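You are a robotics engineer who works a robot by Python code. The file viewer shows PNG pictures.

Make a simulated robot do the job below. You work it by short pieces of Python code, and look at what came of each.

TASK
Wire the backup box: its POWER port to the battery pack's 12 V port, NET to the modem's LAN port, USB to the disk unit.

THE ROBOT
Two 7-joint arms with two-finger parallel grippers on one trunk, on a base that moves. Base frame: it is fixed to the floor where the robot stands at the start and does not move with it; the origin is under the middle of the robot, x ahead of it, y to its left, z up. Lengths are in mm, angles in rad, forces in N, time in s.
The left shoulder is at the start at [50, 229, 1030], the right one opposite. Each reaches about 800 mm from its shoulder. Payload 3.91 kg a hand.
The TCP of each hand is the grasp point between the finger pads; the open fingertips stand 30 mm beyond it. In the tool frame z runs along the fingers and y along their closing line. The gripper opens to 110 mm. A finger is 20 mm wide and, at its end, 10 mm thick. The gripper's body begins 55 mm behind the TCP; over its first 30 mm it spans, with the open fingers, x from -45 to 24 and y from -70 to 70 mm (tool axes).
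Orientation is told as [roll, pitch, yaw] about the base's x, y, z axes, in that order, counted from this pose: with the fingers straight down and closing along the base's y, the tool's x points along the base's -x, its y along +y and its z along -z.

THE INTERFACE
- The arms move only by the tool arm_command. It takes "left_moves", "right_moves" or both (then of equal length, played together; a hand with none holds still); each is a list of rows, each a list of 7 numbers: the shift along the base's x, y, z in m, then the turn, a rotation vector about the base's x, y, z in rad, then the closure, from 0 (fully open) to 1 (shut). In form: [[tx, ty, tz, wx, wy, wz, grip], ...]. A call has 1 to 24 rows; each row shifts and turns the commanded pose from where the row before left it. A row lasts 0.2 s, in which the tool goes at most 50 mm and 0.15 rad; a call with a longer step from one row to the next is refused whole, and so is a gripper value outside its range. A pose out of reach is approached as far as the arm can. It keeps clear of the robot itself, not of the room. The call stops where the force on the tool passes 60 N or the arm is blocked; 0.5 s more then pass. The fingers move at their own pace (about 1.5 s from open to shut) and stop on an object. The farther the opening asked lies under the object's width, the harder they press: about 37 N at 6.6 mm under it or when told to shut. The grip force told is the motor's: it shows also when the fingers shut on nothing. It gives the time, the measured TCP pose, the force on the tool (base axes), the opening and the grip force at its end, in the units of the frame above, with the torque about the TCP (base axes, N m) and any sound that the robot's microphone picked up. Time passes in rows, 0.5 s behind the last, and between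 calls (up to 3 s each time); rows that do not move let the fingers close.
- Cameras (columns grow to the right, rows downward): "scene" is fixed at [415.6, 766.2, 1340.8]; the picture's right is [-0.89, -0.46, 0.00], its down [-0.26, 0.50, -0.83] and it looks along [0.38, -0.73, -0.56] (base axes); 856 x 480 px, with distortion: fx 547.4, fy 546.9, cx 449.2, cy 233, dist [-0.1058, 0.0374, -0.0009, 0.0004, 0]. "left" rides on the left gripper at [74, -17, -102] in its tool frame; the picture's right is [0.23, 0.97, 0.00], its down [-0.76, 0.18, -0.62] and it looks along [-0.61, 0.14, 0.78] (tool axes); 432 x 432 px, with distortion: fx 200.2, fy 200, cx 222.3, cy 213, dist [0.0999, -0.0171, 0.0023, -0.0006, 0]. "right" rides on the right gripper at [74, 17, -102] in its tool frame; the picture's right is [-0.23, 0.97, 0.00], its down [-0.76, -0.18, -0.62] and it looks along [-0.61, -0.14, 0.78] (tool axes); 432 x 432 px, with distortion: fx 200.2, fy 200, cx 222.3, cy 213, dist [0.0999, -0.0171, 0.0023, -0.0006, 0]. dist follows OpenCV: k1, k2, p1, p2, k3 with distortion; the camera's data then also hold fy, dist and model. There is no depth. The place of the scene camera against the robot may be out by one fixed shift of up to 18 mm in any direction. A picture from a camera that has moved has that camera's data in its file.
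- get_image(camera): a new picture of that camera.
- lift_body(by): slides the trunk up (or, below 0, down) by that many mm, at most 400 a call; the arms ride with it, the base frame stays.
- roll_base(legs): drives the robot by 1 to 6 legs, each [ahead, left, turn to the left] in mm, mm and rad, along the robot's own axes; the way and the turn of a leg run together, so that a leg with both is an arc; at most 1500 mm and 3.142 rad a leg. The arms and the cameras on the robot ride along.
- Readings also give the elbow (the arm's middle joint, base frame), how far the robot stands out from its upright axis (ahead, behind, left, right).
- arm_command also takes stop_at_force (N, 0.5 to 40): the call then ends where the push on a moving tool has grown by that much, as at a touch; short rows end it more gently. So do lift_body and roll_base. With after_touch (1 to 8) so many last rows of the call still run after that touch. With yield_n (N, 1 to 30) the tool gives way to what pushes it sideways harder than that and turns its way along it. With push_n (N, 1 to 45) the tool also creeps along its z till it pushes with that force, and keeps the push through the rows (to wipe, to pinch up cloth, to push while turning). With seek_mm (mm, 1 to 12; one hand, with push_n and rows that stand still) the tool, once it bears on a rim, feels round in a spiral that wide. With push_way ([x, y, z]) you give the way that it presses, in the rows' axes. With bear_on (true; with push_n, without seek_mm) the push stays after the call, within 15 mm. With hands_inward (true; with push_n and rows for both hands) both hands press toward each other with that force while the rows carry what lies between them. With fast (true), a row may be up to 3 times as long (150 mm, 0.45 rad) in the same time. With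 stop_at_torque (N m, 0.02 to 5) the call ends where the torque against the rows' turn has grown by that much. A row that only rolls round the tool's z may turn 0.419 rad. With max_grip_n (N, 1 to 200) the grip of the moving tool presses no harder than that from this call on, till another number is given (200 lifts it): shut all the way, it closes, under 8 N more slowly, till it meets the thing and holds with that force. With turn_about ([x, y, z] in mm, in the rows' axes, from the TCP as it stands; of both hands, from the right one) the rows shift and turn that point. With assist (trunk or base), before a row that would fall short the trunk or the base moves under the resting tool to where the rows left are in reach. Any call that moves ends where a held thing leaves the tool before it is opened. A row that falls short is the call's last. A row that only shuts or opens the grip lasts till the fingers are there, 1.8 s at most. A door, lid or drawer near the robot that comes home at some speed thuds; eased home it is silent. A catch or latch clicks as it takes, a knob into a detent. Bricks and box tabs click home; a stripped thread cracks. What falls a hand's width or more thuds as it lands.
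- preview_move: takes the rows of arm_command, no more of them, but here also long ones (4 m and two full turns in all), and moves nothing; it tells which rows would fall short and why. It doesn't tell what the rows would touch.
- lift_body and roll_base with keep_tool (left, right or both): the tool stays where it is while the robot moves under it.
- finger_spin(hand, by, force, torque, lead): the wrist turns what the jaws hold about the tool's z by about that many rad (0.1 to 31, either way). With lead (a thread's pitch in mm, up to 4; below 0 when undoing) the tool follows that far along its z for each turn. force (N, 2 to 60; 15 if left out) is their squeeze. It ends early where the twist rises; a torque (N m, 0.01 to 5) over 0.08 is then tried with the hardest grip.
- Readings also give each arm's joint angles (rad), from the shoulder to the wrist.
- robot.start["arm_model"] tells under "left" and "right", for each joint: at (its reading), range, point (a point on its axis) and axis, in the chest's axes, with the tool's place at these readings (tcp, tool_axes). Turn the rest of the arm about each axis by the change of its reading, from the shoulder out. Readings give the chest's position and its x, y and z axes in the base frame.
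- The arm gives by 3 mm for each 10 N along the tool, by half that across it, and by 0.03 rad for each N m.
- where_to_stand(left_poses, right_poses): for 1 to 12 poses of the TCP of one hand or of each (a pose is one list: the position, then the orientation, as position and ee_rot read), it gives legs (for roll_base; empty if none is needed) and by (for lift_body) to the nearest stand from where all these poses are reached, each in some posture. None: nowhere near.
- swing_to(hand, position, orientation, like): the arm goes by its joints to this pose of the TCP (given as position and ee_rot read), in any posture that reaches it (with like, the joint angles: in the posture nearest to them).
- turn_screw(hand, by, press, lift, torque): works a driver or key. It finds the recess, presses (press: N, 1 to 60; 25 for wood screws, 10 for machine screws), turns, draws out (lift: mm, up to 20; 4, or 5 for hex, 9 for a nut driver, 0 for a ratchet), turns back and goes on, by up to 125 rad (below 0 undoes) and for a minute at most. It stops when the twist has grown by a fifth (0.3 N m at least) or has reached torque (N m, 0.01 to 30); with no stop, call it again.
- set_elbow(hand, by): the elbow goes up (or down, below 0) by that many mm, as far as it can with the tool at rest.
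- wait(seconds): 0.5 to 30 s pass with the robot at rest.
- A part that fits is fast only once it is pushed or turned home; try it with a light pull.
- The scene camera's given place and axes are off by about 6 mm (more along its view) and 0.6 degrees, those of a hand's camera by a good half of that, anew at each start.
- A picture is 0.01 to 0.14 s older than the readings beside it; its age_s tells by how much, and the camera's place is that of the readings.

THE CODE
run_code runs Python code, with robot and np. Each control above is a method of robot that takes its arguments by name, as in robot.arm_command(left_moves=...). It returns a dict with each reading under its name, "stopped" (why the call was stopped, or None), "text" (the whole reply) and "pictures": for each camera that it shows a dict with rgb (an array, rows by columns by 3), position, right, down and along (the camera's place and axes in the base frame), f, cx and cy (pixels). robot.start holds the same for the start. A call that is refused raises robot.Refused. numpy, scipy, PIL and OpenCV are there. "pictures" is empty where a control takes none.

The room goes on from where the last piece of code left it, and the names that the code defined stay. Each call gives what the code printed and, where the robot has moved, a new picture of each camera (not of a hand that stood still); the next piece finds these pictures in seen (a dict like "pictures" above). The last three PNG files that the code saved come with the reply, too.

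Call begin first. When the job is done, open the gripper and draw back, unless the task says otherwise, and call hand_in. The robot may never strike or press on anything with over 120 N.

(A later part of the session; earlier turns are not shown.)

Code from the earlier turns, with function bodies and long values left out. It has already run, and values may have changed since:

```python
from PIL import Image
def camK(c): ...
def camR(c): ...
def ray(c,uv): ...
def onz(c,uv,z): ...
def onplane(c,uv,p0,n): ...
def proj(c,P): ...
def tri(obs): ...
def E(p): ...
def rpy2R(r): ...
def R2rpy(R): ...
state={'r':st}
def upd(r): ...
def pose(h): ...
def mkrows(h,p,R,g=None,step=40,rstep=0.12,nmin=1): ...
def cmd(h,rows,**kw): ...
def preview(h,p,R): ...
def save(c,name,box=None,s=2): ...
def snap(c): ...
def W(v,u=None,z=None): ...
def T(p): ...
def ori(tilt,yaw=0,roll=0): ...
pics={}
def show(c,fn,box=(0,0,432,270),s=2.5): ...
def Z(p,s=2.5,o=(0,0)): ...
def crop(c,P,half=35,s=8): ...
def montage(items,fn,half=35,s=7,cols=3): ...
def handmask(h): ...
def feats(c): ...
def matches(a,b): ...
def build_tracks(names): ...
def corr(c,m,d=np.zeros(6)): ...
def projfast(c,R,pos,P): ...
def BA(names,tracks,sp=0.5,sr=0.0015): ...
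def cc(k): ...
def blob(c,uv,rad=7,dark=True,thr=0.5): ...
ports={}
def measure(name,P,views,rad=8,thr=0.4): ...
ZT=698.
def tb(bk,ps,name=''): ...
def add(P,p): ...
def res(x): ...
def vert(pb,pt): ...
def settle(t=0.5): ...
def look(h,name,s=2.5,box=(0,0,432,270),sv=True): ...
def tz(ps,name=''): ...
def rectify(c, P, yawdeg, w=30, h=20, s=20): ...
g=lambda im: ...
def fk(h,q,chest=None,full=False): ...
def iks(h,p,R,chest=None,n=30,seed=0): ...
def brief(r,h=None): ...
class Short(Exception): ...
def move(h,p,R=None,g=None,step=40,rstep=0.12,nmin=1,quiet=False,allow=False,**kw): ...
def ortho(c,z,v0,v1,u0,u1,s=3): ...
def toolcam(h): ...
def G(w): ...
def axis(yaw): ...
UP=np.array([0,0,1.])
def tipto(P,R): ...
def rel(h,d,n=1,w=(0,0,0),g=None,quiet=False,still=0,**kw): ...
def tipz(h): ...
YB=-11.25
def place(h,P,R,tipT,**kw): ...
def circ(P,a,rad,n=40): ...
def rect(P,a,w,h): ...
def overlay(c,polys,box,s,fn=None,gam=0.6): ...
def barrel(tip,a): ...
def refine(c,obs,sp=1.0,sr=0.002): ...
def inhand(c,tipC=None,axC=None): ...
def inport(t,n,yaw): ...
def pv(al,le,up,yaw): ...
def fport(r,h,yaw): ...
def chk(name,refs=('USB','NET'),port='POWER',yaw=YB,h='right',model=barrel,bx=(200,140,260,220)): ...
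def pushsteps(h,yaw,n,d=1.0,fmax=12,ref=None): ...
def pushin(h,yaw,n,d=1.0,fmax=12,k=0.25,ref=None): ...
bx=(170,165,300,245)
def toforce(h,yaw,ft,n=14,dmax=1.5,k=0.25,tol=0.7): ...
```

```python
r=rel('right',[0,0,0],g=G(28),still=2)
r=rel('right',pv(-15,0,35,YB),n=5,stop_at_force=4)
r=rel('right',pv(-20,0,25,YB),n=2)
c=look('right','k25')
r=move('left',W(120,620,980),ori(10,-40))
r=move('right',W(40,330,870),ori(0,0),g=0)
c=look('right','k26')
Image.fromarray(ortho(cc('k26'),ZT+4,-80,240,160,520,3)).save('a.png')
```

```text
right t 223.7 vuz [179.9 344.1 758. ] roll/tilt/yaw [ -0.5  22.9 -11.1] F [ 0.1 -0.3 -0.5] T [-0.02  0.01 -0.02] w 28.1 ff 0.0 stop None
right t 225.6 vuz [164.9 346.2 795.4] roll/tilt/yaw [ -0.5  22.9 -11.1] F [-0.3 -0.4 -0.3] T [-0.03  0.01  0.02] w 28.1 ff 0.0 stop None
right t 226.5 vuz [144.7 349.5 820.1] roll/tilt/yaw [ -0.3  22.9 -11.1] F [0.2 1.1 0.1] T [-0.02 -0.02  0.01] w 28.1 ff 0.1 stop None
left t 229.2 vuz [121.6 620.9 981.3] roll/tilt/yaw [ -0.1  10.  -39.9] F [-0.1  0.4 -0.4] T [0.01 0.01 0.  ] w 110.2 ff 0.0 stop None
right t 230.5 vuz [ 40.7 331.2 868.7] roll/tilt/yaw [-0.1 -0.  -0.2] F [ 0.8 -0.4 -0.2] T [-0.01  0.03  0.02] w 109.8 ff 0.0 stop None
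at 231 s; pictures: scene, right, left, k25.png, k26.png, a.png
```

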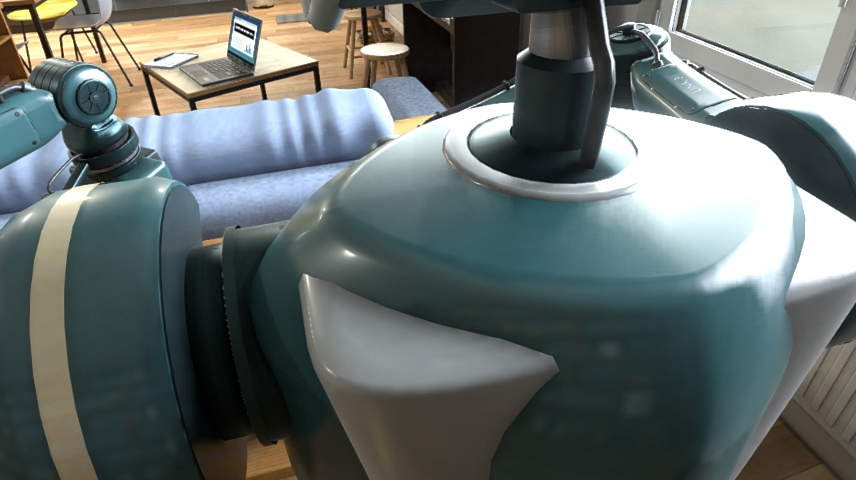

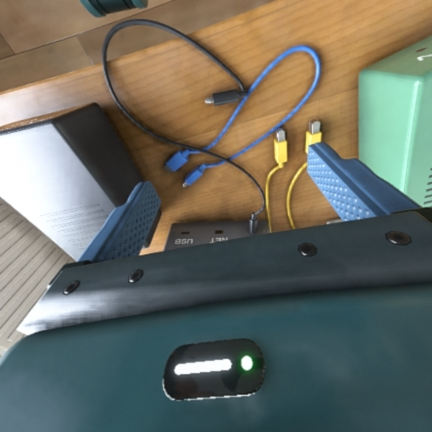

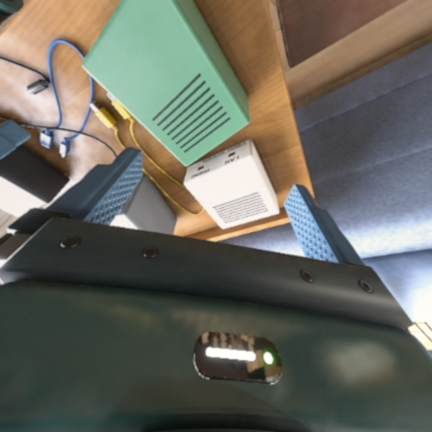

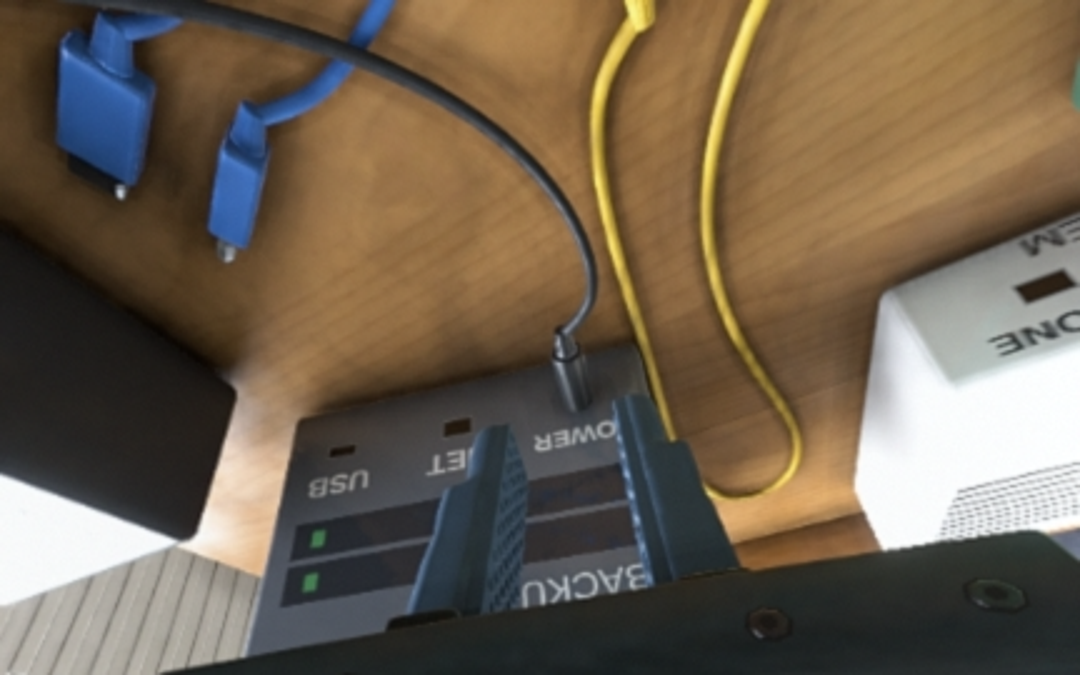

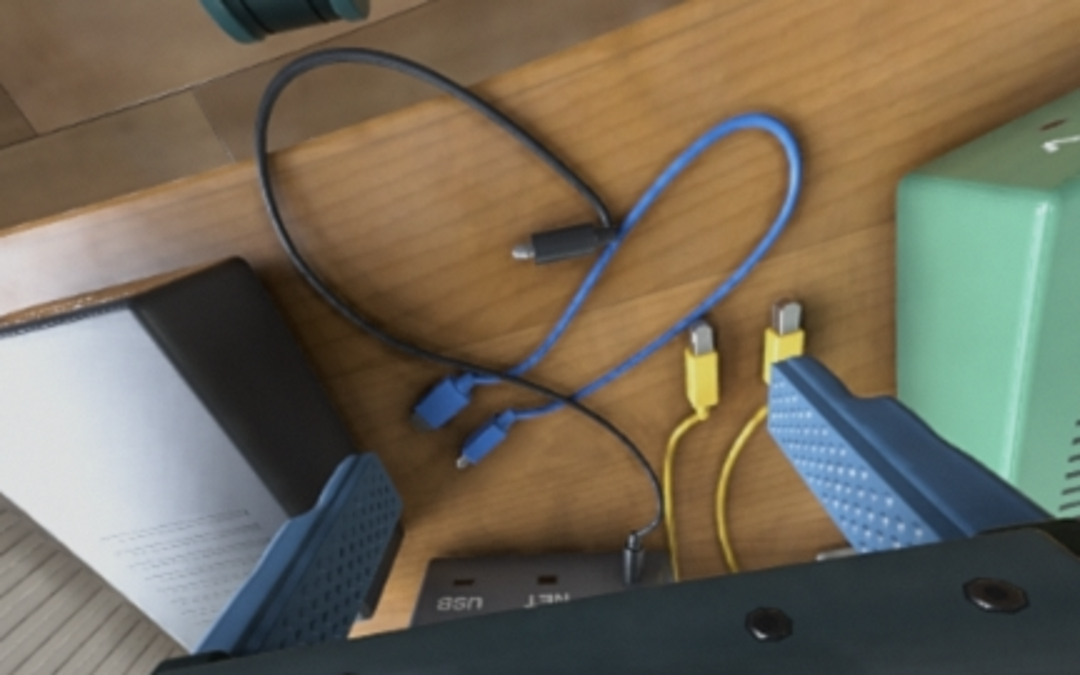

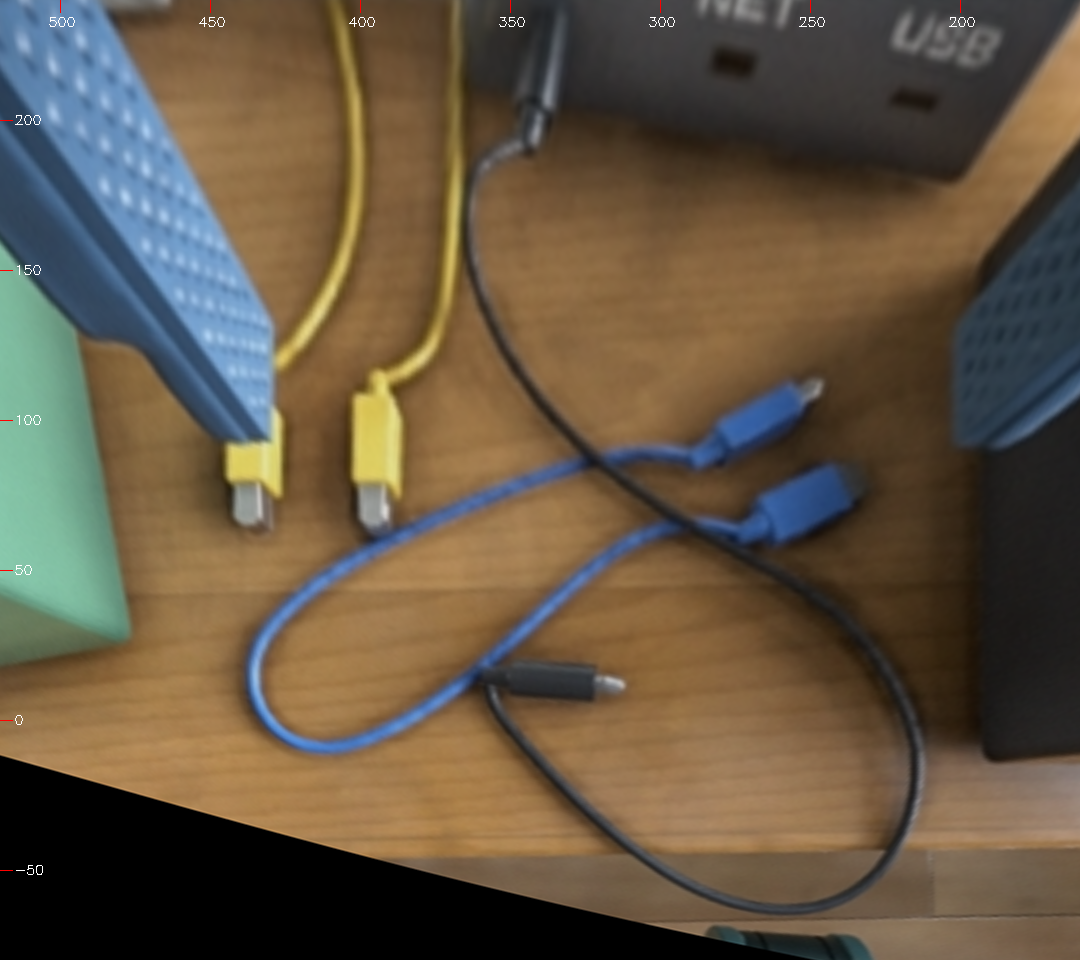

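```python
r=move('right',W(60,100,950),ori(10,0))
r=move('left',W(40,560,900),ori(15,0))
r=move('left',W(-20,545,850),ori(15,10)); 
r=move('left',W(-30,540,780),ori(23,10)); c=look('left','l20')
r=move('left',W(-30,570,770),ori(25,-15)); c=look('left','l21')
r=move('left',W(-25,500,775),ori(25,30)); c=look('left','l22')
print(r['left_joint angles'],T(r['left_elbow']))
```

```text
right t 232.8 vuz [ 58.4 100.1 952.1] roll/tilt/yaw [ 0.3 10.   0.1] F [ 0.3 -0.4  0.1] T [0.01 0.02 0.02] w 109.8 ff 0.0 stop None
left t 234.4 vuz [ 38.7 560.4 900.7] roll/tilt/yaw [ 0.1 15.1  0.2] F [-1.1  0.5 -0.1] T [-0.01 -0.   -0.02] w 110.2 ff 0.1 stop None
Traceback (most recent call last):
  File "code53", line 4, in <module>
    r=move('left',W(-20,545,850),ori(15,10));
  File "code27", line 7, in move
    if 'every row is in reach' not in pv: raise Short(pv)
                                          ^^^^^^^^^^^^^^^
Short: left hand would fall short: row 2 (row 2: joint 4 at its end (1 is at the shoulder); short by 11.0 mm and 0.017 rad; the last pose is in reach with the trunk moved by 50.0 mm; with assist the robot looks for a place from which the rows are in reach)
at 234 s; pictures: scene, right, left
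```

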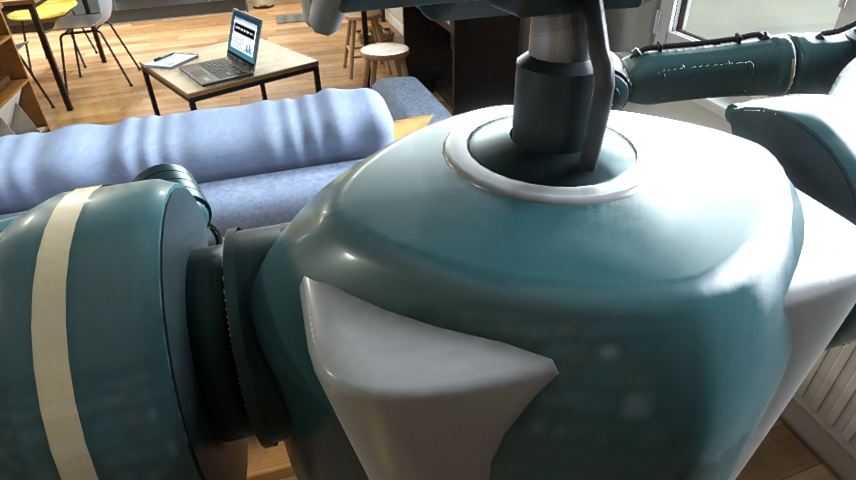

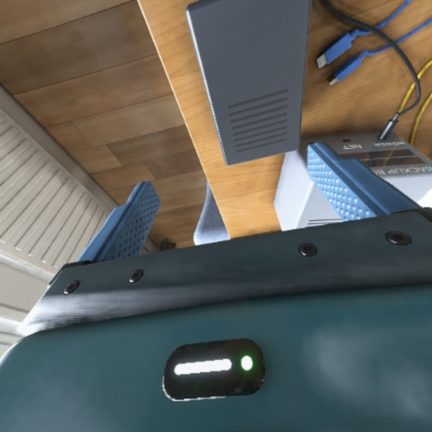

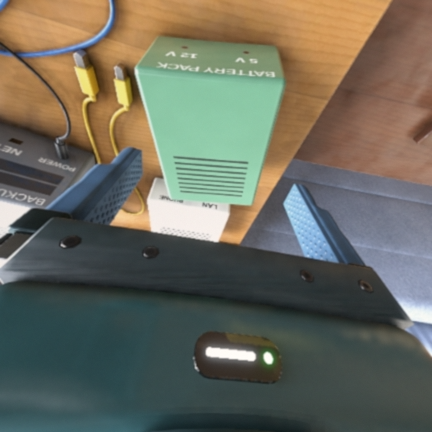

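```python
r=upd(robot.roll_base(legs=[[-100,0,0]])); brief(r); print(T([*r['robot x, y, heading'][:2],0]))
r=move('left',W(-35,545,850),ori(15,10)); 
r=move('left',W(-30,540,780),ori(23,10)); c=look('left','l20')
r=move('left',W(-40,570,770),ori(25,-15)); c=look('left','l21')
r=move('left',W(-35,500,775),ori(25,30)); c=look('left','l22')
print(r['left_joint angles'],T(r['left_elbow']))
```

```text
left t 235.8 vuz [-60.2 560.3 899.8] roll/tilt/yaw [ 0.1 15.1 -0. ] F [ 0.9  0.4 -0.7] T [0.01 0.03 0.01] w 110.2 ff 0.1 stop None
right t 235.8 vuz [-40.3  99.7 951.2] roll/tilt/yaw [ 0.2 10.   0.2] F [ 0.7 -0.6 -0.4] T [ 0.02  0.04 -0.01] w 109.8 ff 0.0 stop None
[-412.809  322.441    0.   ]
left t 237.2 vuz [-35.9 545.9 850.9] roll/tilt/yaw [ 0.2 14.8 10. ] F [ 0.  -0.3 -0.2] T [ 0.   -0.03  0.02] w 110.2 ff 0.0 stop None
left t 238.1 vuz [-29.  538.4 779.6] roll/tilt/yaw [ 0.  23.3 10.2] F [-0.7 -0.4 -0.1] T [-0.01  0.04  0.03] w 110.2 ff 0.1 stop None
left t 239.9 vuz [-39.9 570.9 768.8] roll/tilt/yaw [  0.1  25.  -15.2] F [ 0.9 -0.5  0.1] T [ 0.03 -0.03 -0.04] w 110.2 ff 0.1 stop None
left t 242.1 vuz [-34.4 498.  775.2] roll/tilt/yaw [ 0.  25.1 30.1] F [ 0.2 -0.6 -0.3] T [-0.04 -0.04  0.01] w 110.2 ff 0.0 stop None
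[0.967, 0.75, -1.585, 2.129, 0.562, -1.614, 1.955] [-167.019  746.988  993.7  ]
at 243 s; pictures: scene, right, left, l20.png, l21.png, l22.png
```

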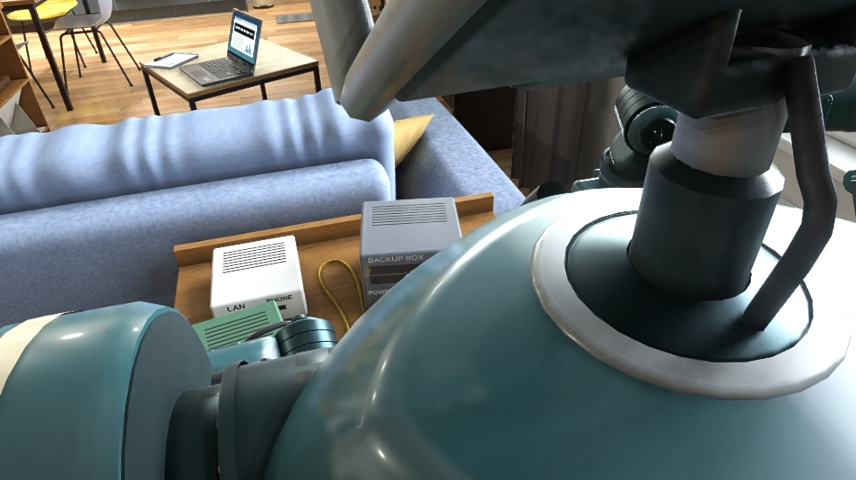

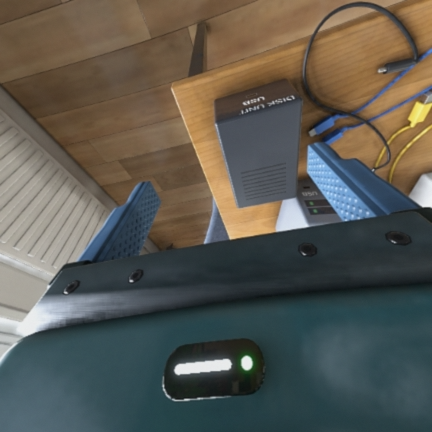

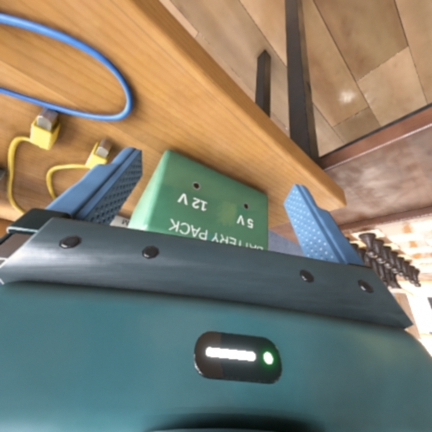

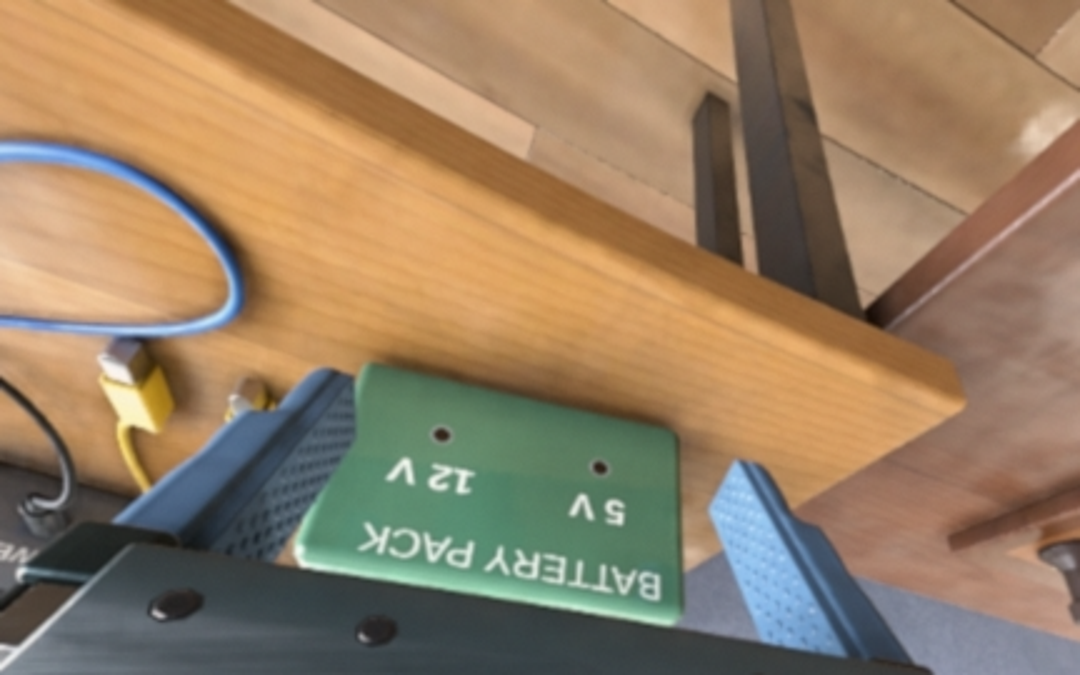

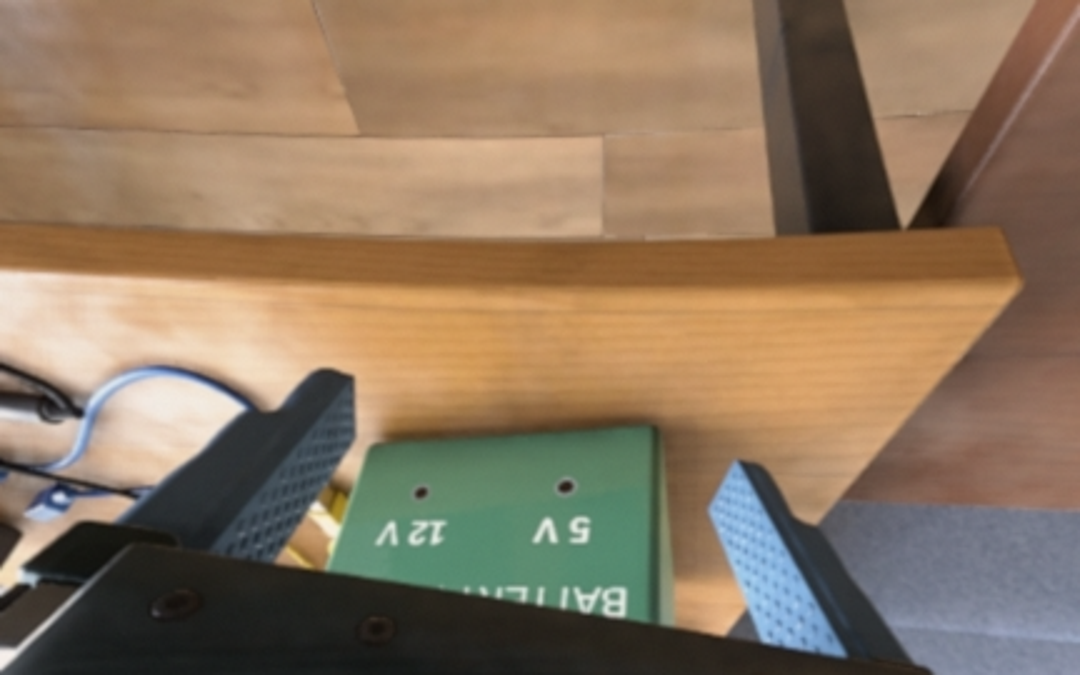

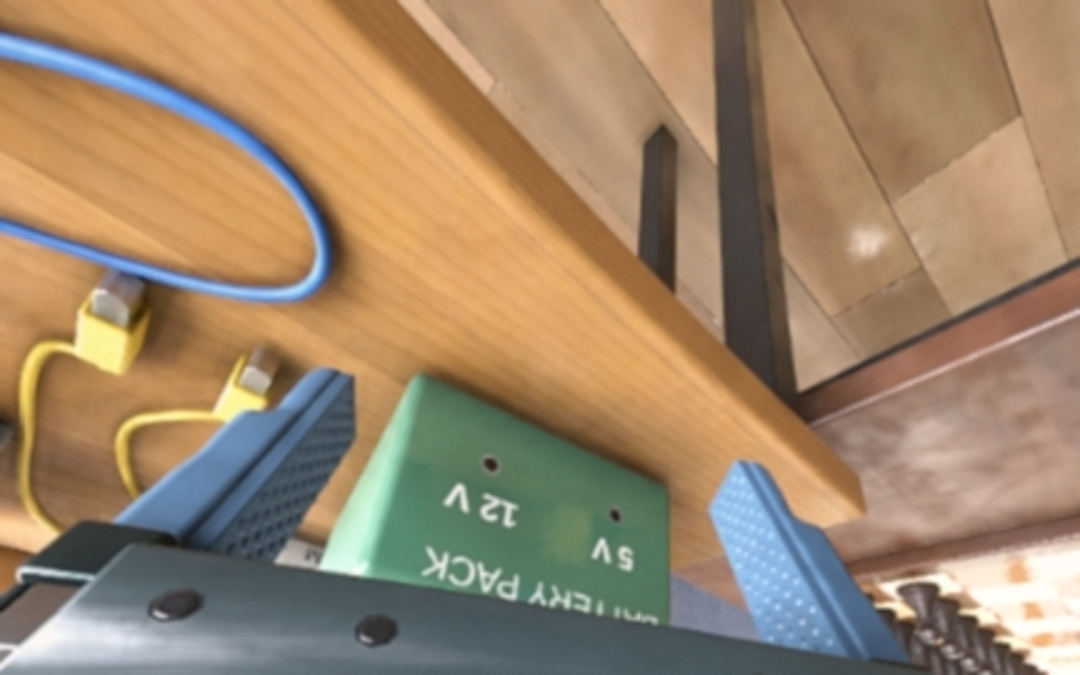

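```python
P=tz({'l20':(442,434),'l21':(421,493),'l22':(490,464)}); measure('12V',P,['l20','l21','l22','l12','l14'],6,.5)
P=tz({'l20':(600,467),'l21':(567,486),'l22':(615,516)}); measure('5V',P,['l20','l21','l22','l12','l14'],6,.5)
d=T(ports['5V'])-T(ports['12V']); print(np.degrees(np.arctan2(-d[0],d[1])),np.linalg.norm(d))
a=onz(cc('l20'),Z((370,363)),ZT);b=onz(cc('l20'),Z((672,429)),ZT); d=T(b)-T(a); print(T(a),T(b),np.degrees(np.arctan2(-d[0],d[1])))
r=move('left',W(-40,480,860),ori(20,0))
Rk=ori(20,-93)
r=move('left',W(12,370,860),Rk,g=G(30))
r=move('left',tipto(W(13,335,ZT+50),Rk),Rk); c=look('left','k27')
Image.fromarray(ortho(cc('k27'),ZT+5.5,-30,60,290,390,10)).save('a.png')
print(r['left_joint angles'])
```

```text
[ 19.716 509.022 730.373] 0.7
12V [ 18.962 509.227 730.841] [[0.6, 0.2], [-0.1, 0.6], [0.5, -0.5], [-0.3, -0.0], [-0.2, -0.0]]
 [  9.516 568.534 729.795] 0.9
5V [  8.439 568.094 730.586] [[0.4, 0.0], [-0.0, 0.7], [0.7, -0.4], [-0.5, 0.1], [-0.3, 0.0]]
10.13471748619533 59.800407815351484
[ 33.009 476.851 698.   ] [  8.966 600.652 698.   ] 10.990354110038567
left t 244.1 vuz [-40.1 480.6 860.5] roll/tilt/yaw [ 0.2 20.1 -0. ] F [ 0.2 -0.6 -0.6] T [-0.01 -0.03  0.02] w 110.2 ff 0.1 stop None
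left t 247.3 vuz [ 11.5 369.8 861.1] roll/tilt/yaw [  0.   19.7 -93. ] F [-0.4  0.6 -0.2] T [0.01 0.01 0.01] w 30.4 ff 0.0 stop None
left t 248.4 vuz [ 14.  345.9 776.7] roll/tilt/yaw [ -0.4  20.1 -92.9] F [-0.1  0.1 -0.7] T [-0.01 -0.01  0.01] w 30.4 ff 0.1 stop None
[1.192, 0.48, -1.648, 1.649, 1.374, -1.037, -0.468]
at 249 s; pictures: scene, left, k27.png, a.png
```

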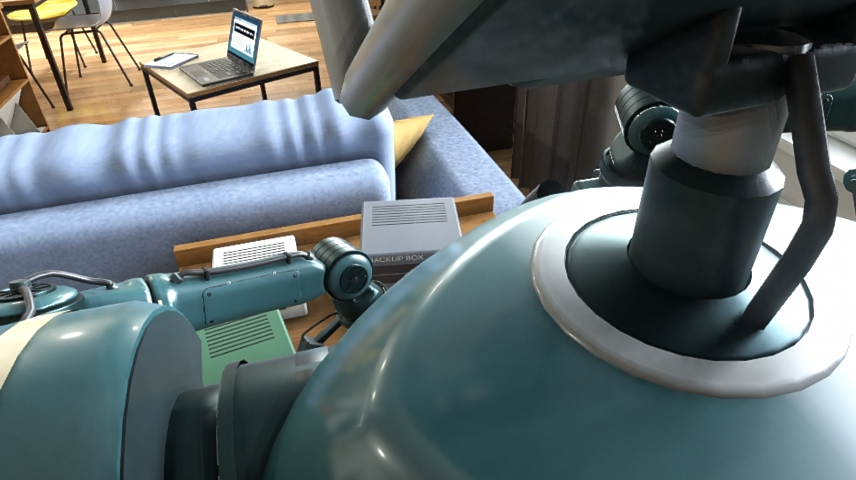

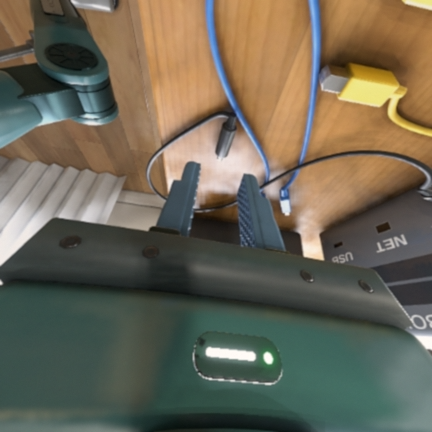

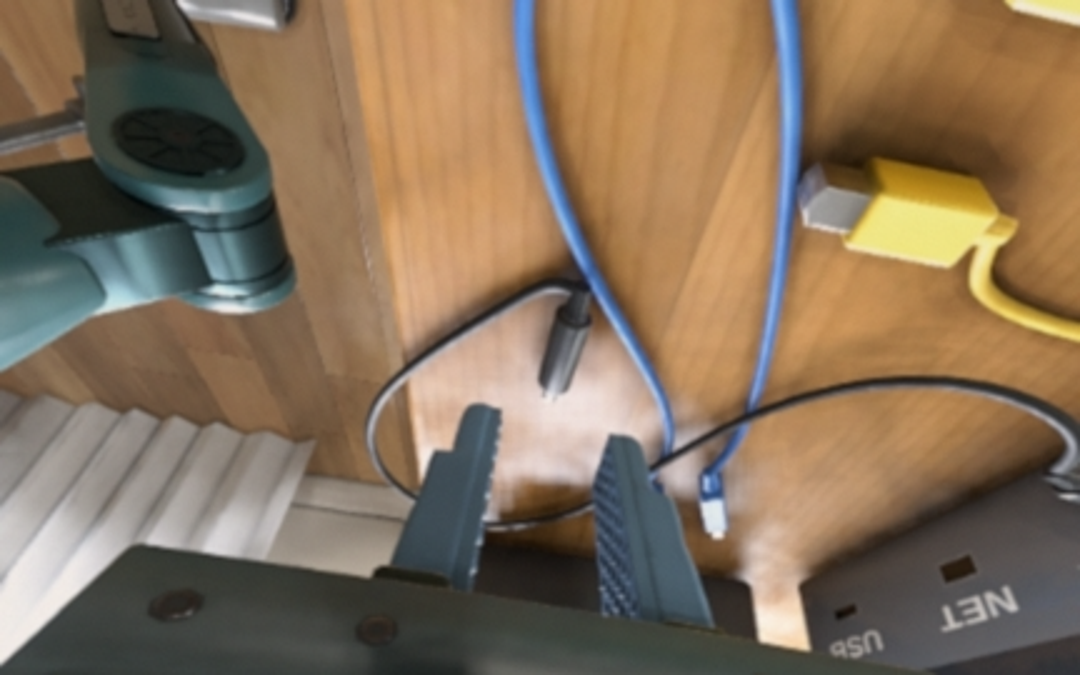

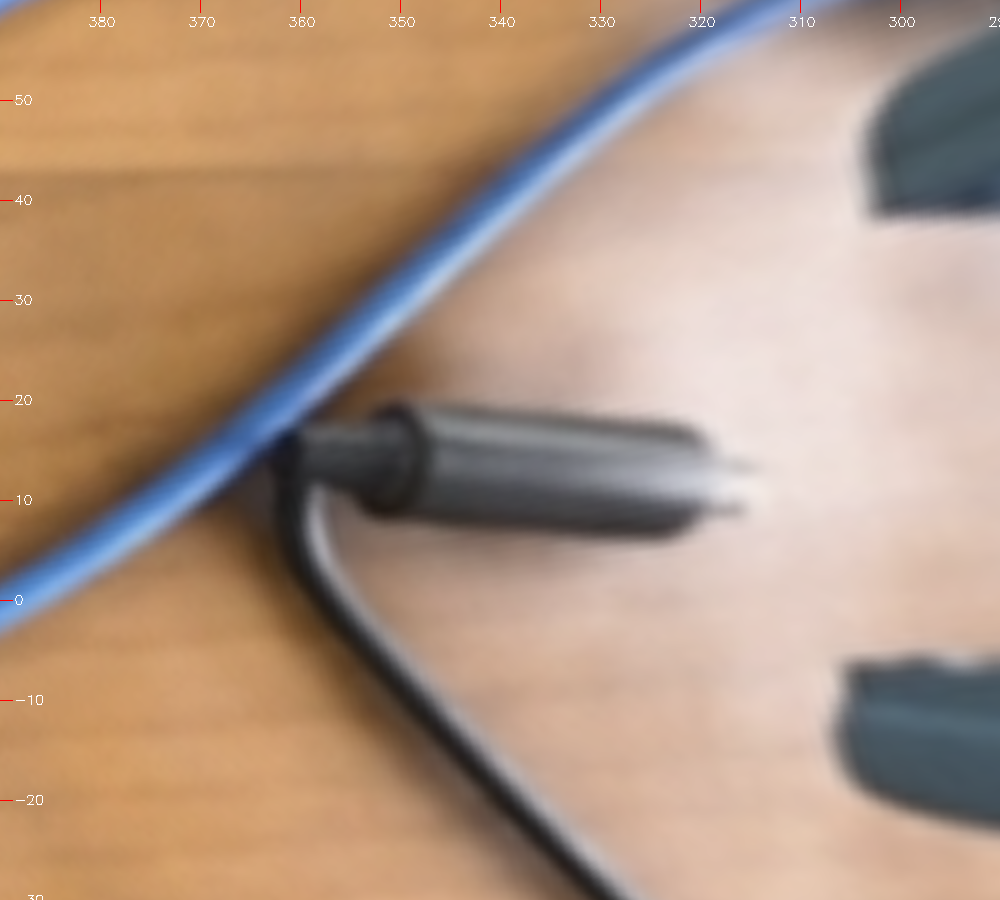

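```python
yk=-94.5; Rk=ori(20,yk); Pk=W(11.7,322.5,ZT+5.5)-14*axis(yk)
r=move('left',tipto(Pk+25*UP+6*axis(yk),Rk),Rk,g=G(21),step=10)
r=move('left',tipto(Pk+5*UP+6*axis(yk),Rk),Rk,step=5,stop_at_force=3); print(tipz('left'))
c=look('left','k28',box=(150,110,310,240),s=6)
r=rel('left',[0,0,-9],n=18,stop_at_force=2); print(tipz('left'))
r=settle(); brief(r,'left')
```

```text
left t 249.8 vuz [ 12.7 340.5 754.2] roll/tilt/yaw [ -0.2  19.9 -94.6] F [-0.4  0.4 -0.2] T [ 0.01  0.01 -0.02] w 21.1 ff 0.1 stop None
left t 251.0 vuz [ 13.3 338.6 736.4] roll/tilt/yaw [  0.3  20.  -94.7] F [-1.1  0.1 -0.6] T [-0.02  0.01 -0.01] w 21.1 ff 0.1 stop None
704.7894705828099
left t 254.9 vuz [ 13.2 339.6 732.1] roll/tilt/yaw [  0.3  20.  -94.7] F [0.7 0.  1.1] T [ 0.01 -0.02 -0.01] w 21.1 ff 0.1 stop stopped in row 15 (left hand): the force on the tool changed by as much as was asked; the commanded pose now lies on the row's line, as far along as the tool got
   !! stopped in row 15 (left hand): the force on the tool changed by as much as was asked; the commanded pose now lies on the row's line, as far along as the tool got
700.48947058281
left t 255.4 vuz [ 13.2 339.6 732.1] roll/tilt/yaw [  0.3  20.  -94.7] F [ 0.6 -0.2  0.1] T [-0.    0.03 -0.01] w 21.1 ff 0.0 stop None
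at 255 s; pictures: scene, left, k28.png
```

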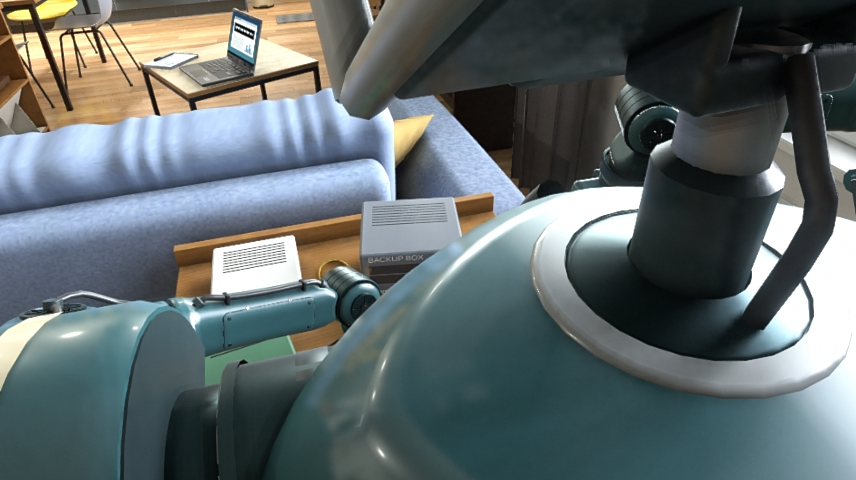

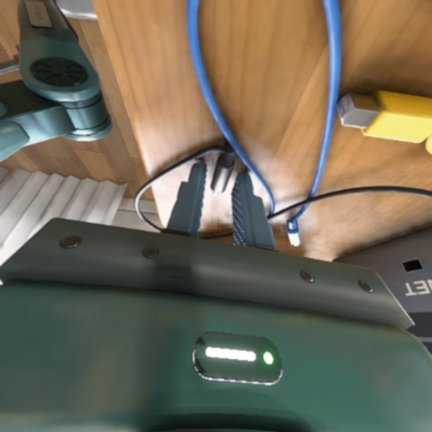

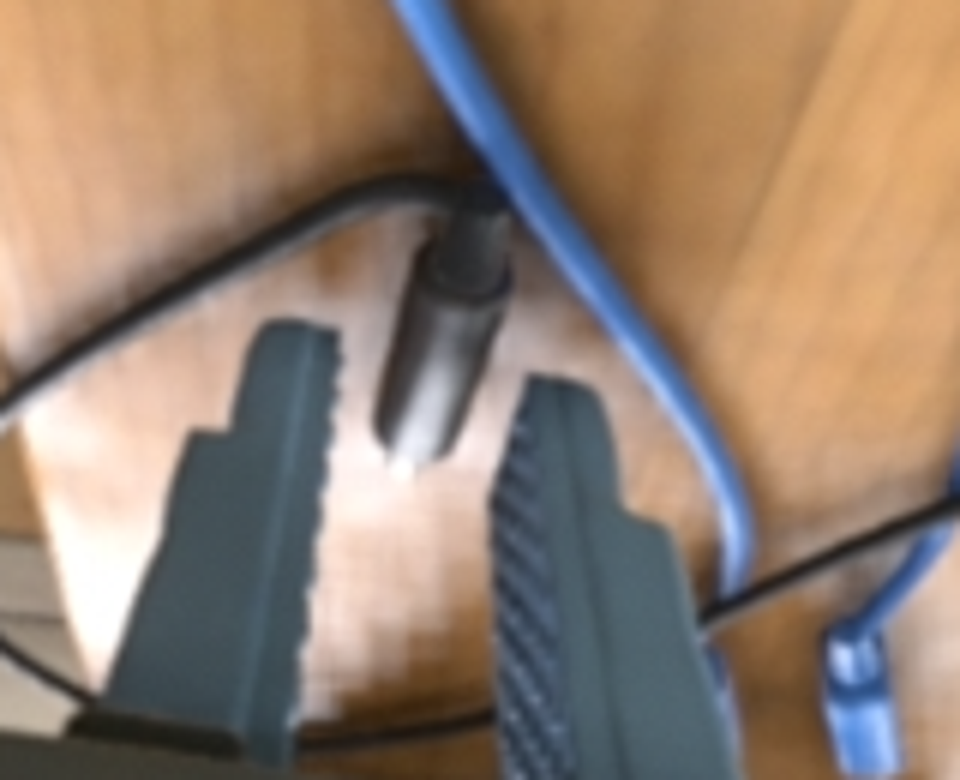

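```python
r=rel('left',pv(0,0,0.8,yk),still=1)
r=rel('left',pv(-6.5,-0.3,0,yk),n=5,still=2)
r=rel('left',[0,0,0],g=G(14),still=2)
r=rel('left',[0,0,0],g=1.0,still=4); print(tipz('left'))
c=look('left','k29',box=(150,110,310,240),s=6)
r=rel('left',[0,0,35],n=4)
c=look('left','k30',box=(150,110,310,240),s=6)
c5=cc('k29'); p5,R5=pics['k29']['tcp']
tip5=W(11,313.5,703.5); tipC=camR(c5).T@(tip5-c5['position']); axC=camR(c5).T@axis(yk); print(R5.T@(tip5-p5))
bx=(190,135,250,215)
Image.fromarray(np.hstack([overlay(cc(k),barrel(*inhand(cc(k),tipC,axC)),bx,12) for k in ('k29','k30')])).save('a.png')
```

```text
left t 256.5 vuz [ 10.6 341.1 731.5] roll/tilt/yaw [  0.3  20.  -94.7] F [ 0.6 -0.7  0.7] T [ 0.01  0.03 -0.01] w 21.1 ff 0.0 stop None
left t 258.0 vuz [ 12.7 346.7 732.1] roll/tilt/yaw [  0.3  20.  -94.7] F [-0.1 -0.1 -0.4] T [-0.01 -0.04  0.04] w 21.1 ff 0.0 stop None
left t 259.0 vuz [ 12.7 346.8 732.1] roll/tilt/yaw [  0.3  20.  -94.7] F [-0.3 -0.  -0.5] T [ 0.02 -0.01  0.02] w 14.3 ff 0.1 stop None
left t 260.4 vuz [ 12.7 346.8 732.1] roll/tilt/yaw [  0.3  20.  -94.7] F [-0.2 -0.1  0. ] T [-0.03 -0.01 -0.03] w 10.8 ff 36.8 stop None
700.48947058281
left t 262.1 vuz [ 15.1 346.6 767.8] roll/tilt/yaw [  0.3  20.  -94.7] F [ 0.  -0.4  0.1] T [ 0.01 -0.02  0.01] w 10.8 ff 36.8 stop None
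[-21.568   0.876  38.289]
at 263 s; pictures: scene, left, k29.png, k30.png, a.png
```

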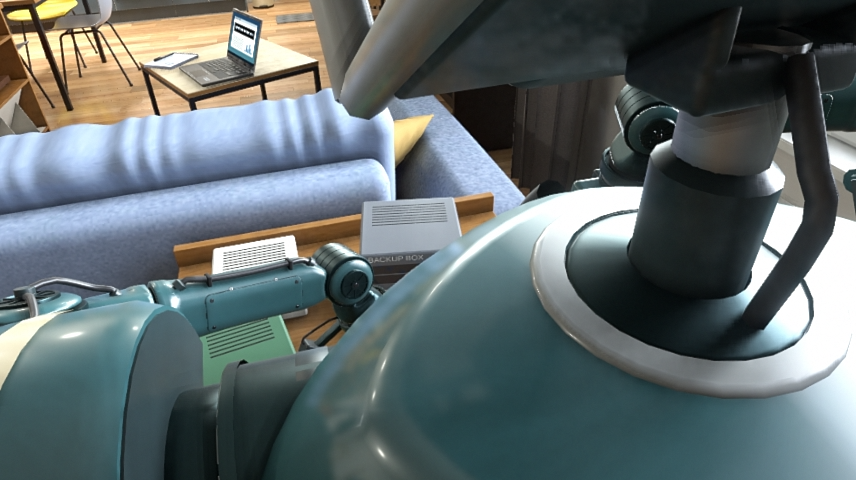

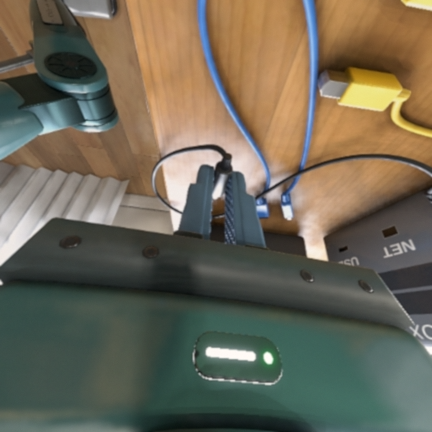

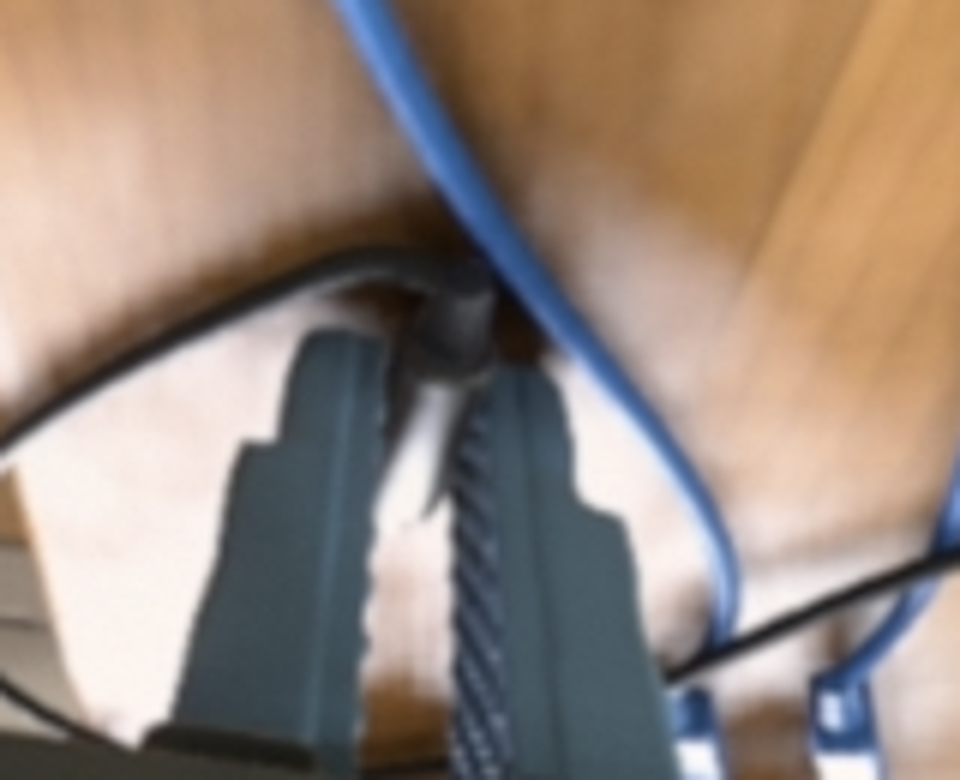

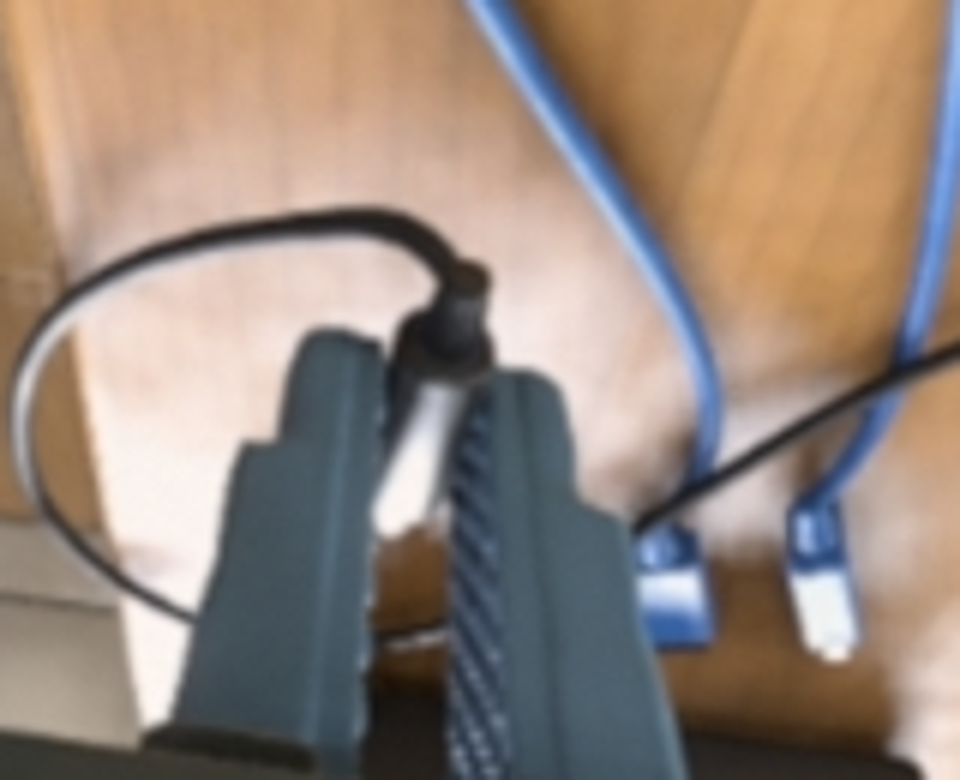

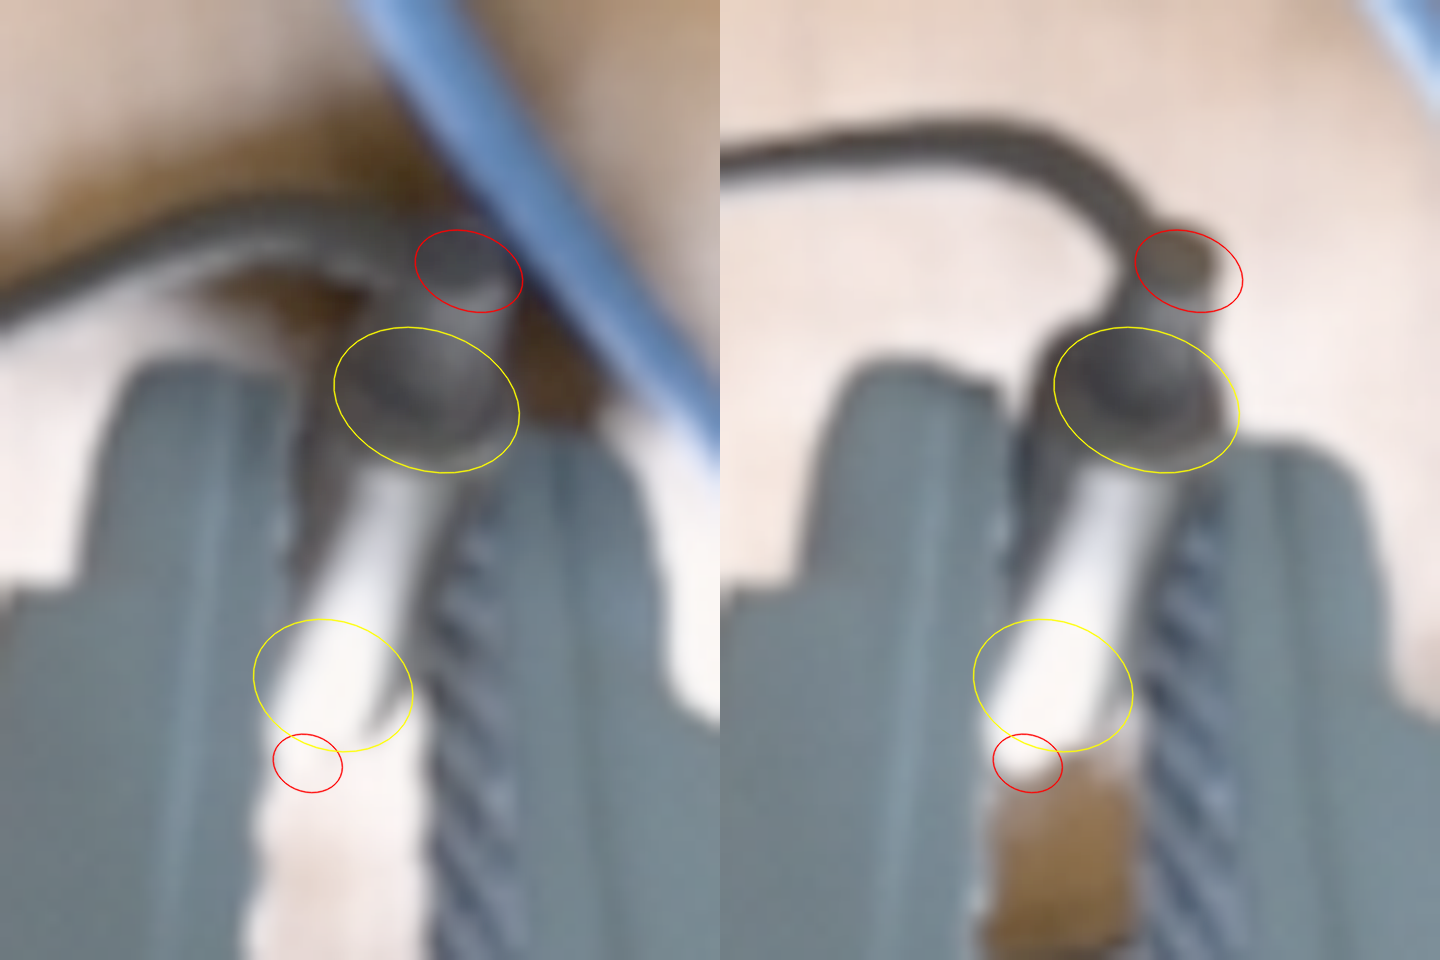

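```python
tip5=W(11,313.5,703.5)+pv(-0.5,-0.8,0,yk); tipC=camR(c5).T@(tip5-c5['position']); tipT=R5.T@(tip5-p5); tipT[1]=0
YT=10.6; Rb=ori(20,YT)
r=move('left',W(-10,400,800),ori(20,-45),step=15,rstep=0.08)
r=place('left',ports['12V']-35*axis(YT)+35*UP,Rb,tipT,step=15,rstep=0.08)
r=place('left',ports['12V']-13*axis(YT),Rb,tipT,step=5,stop_at_force=3)
kw=dict(refs=('5V',),port='12V',yaw=YT,h='left',bx=(190,135,250,215))
chk('k31',**kw)
```

```text
left t 265.2 vuz [-13.3 401.4 800.2] roll/tilt/yaw [  0.2  20.2 -45.1] F [0.4 1.  0.4] T [ 0.01 -0.02  0.  ] w 10.8 ff 36.9 stop None
left t 268.3 vuz [-47.2 495.5 794.8] roll/tilt/yaw [-0.3 20.1 10.5] F [-0.4  0.3 -0.4] T [ 0.01  0.01 -0.04] w 10.8 ff 36.9 stop None
left t 270.6 vuz [-26.8 499.7 760.2] roll/tilt/yaw [ 0.  19.4 10.9] F [ 0.2 -0.8 -0.7] T [0.02 0.01 0.  ] w 10.8 ff 37.0 stop None
k31 resid [array([ 0.97, -0.61])] tip rel [-11.964   0.82   -0.403] unrefined [-12.572   1.493  -0.847]
at 271 s; pictures: scene, left, k31.png
```

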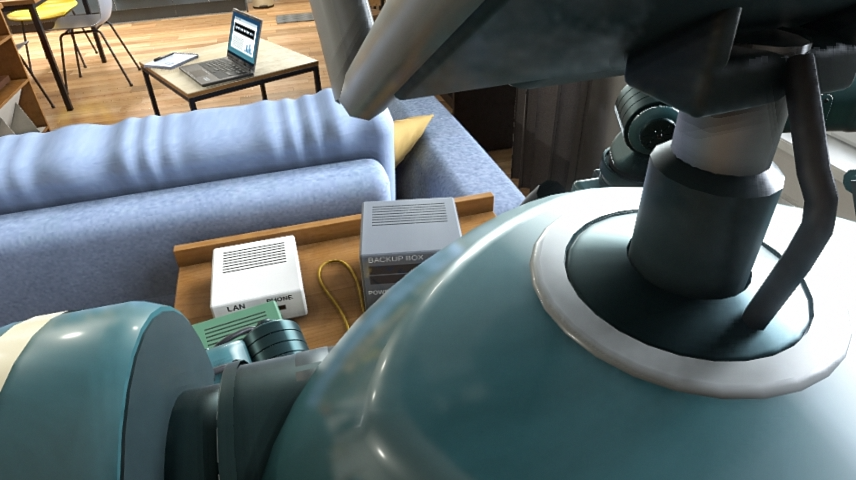

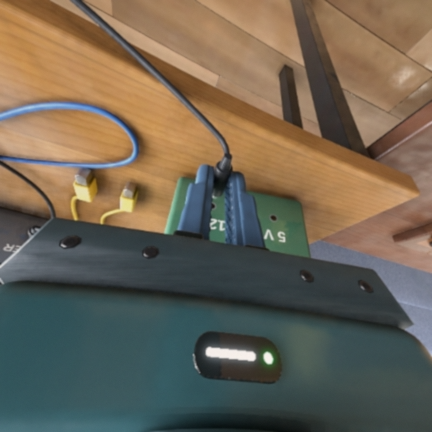

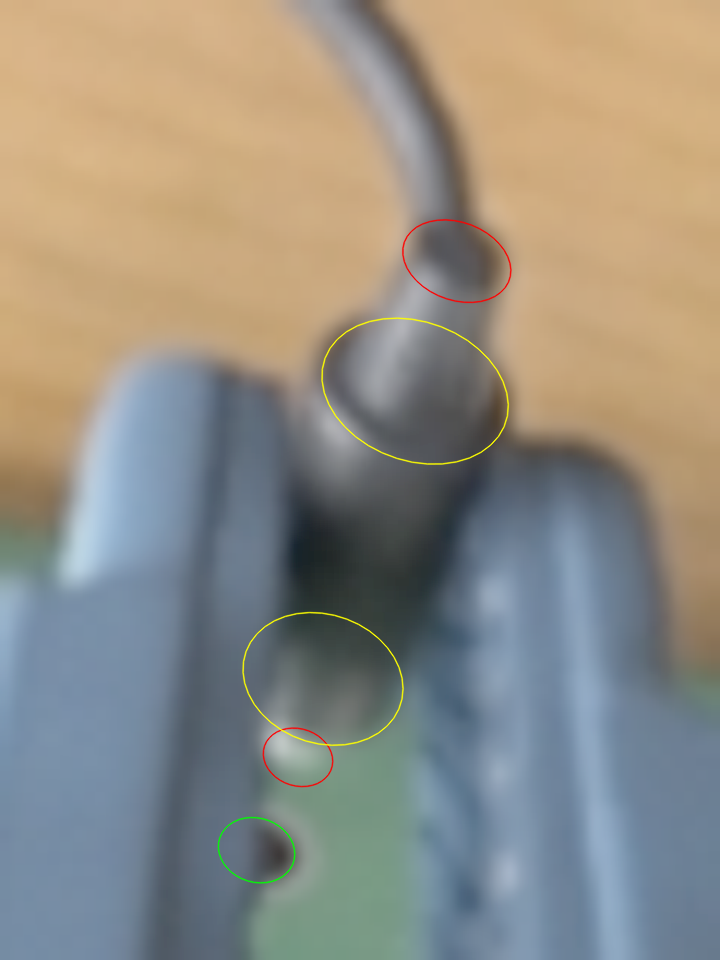

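```python
r=rel('left',pv(8,-0.7,0.4,YT),n=5,stop_at_force=3,quiet=True)
chk('k32',**kw)
look('right','k33',sv=False)
```

```text
k32 resid [array([ 0.73, -0.29])] tip rel [-5.751 -0.623  0.625] unrefined [-6.135 -0.108  0.435]
at 273 s; pictures: scene, left, k32.png
```

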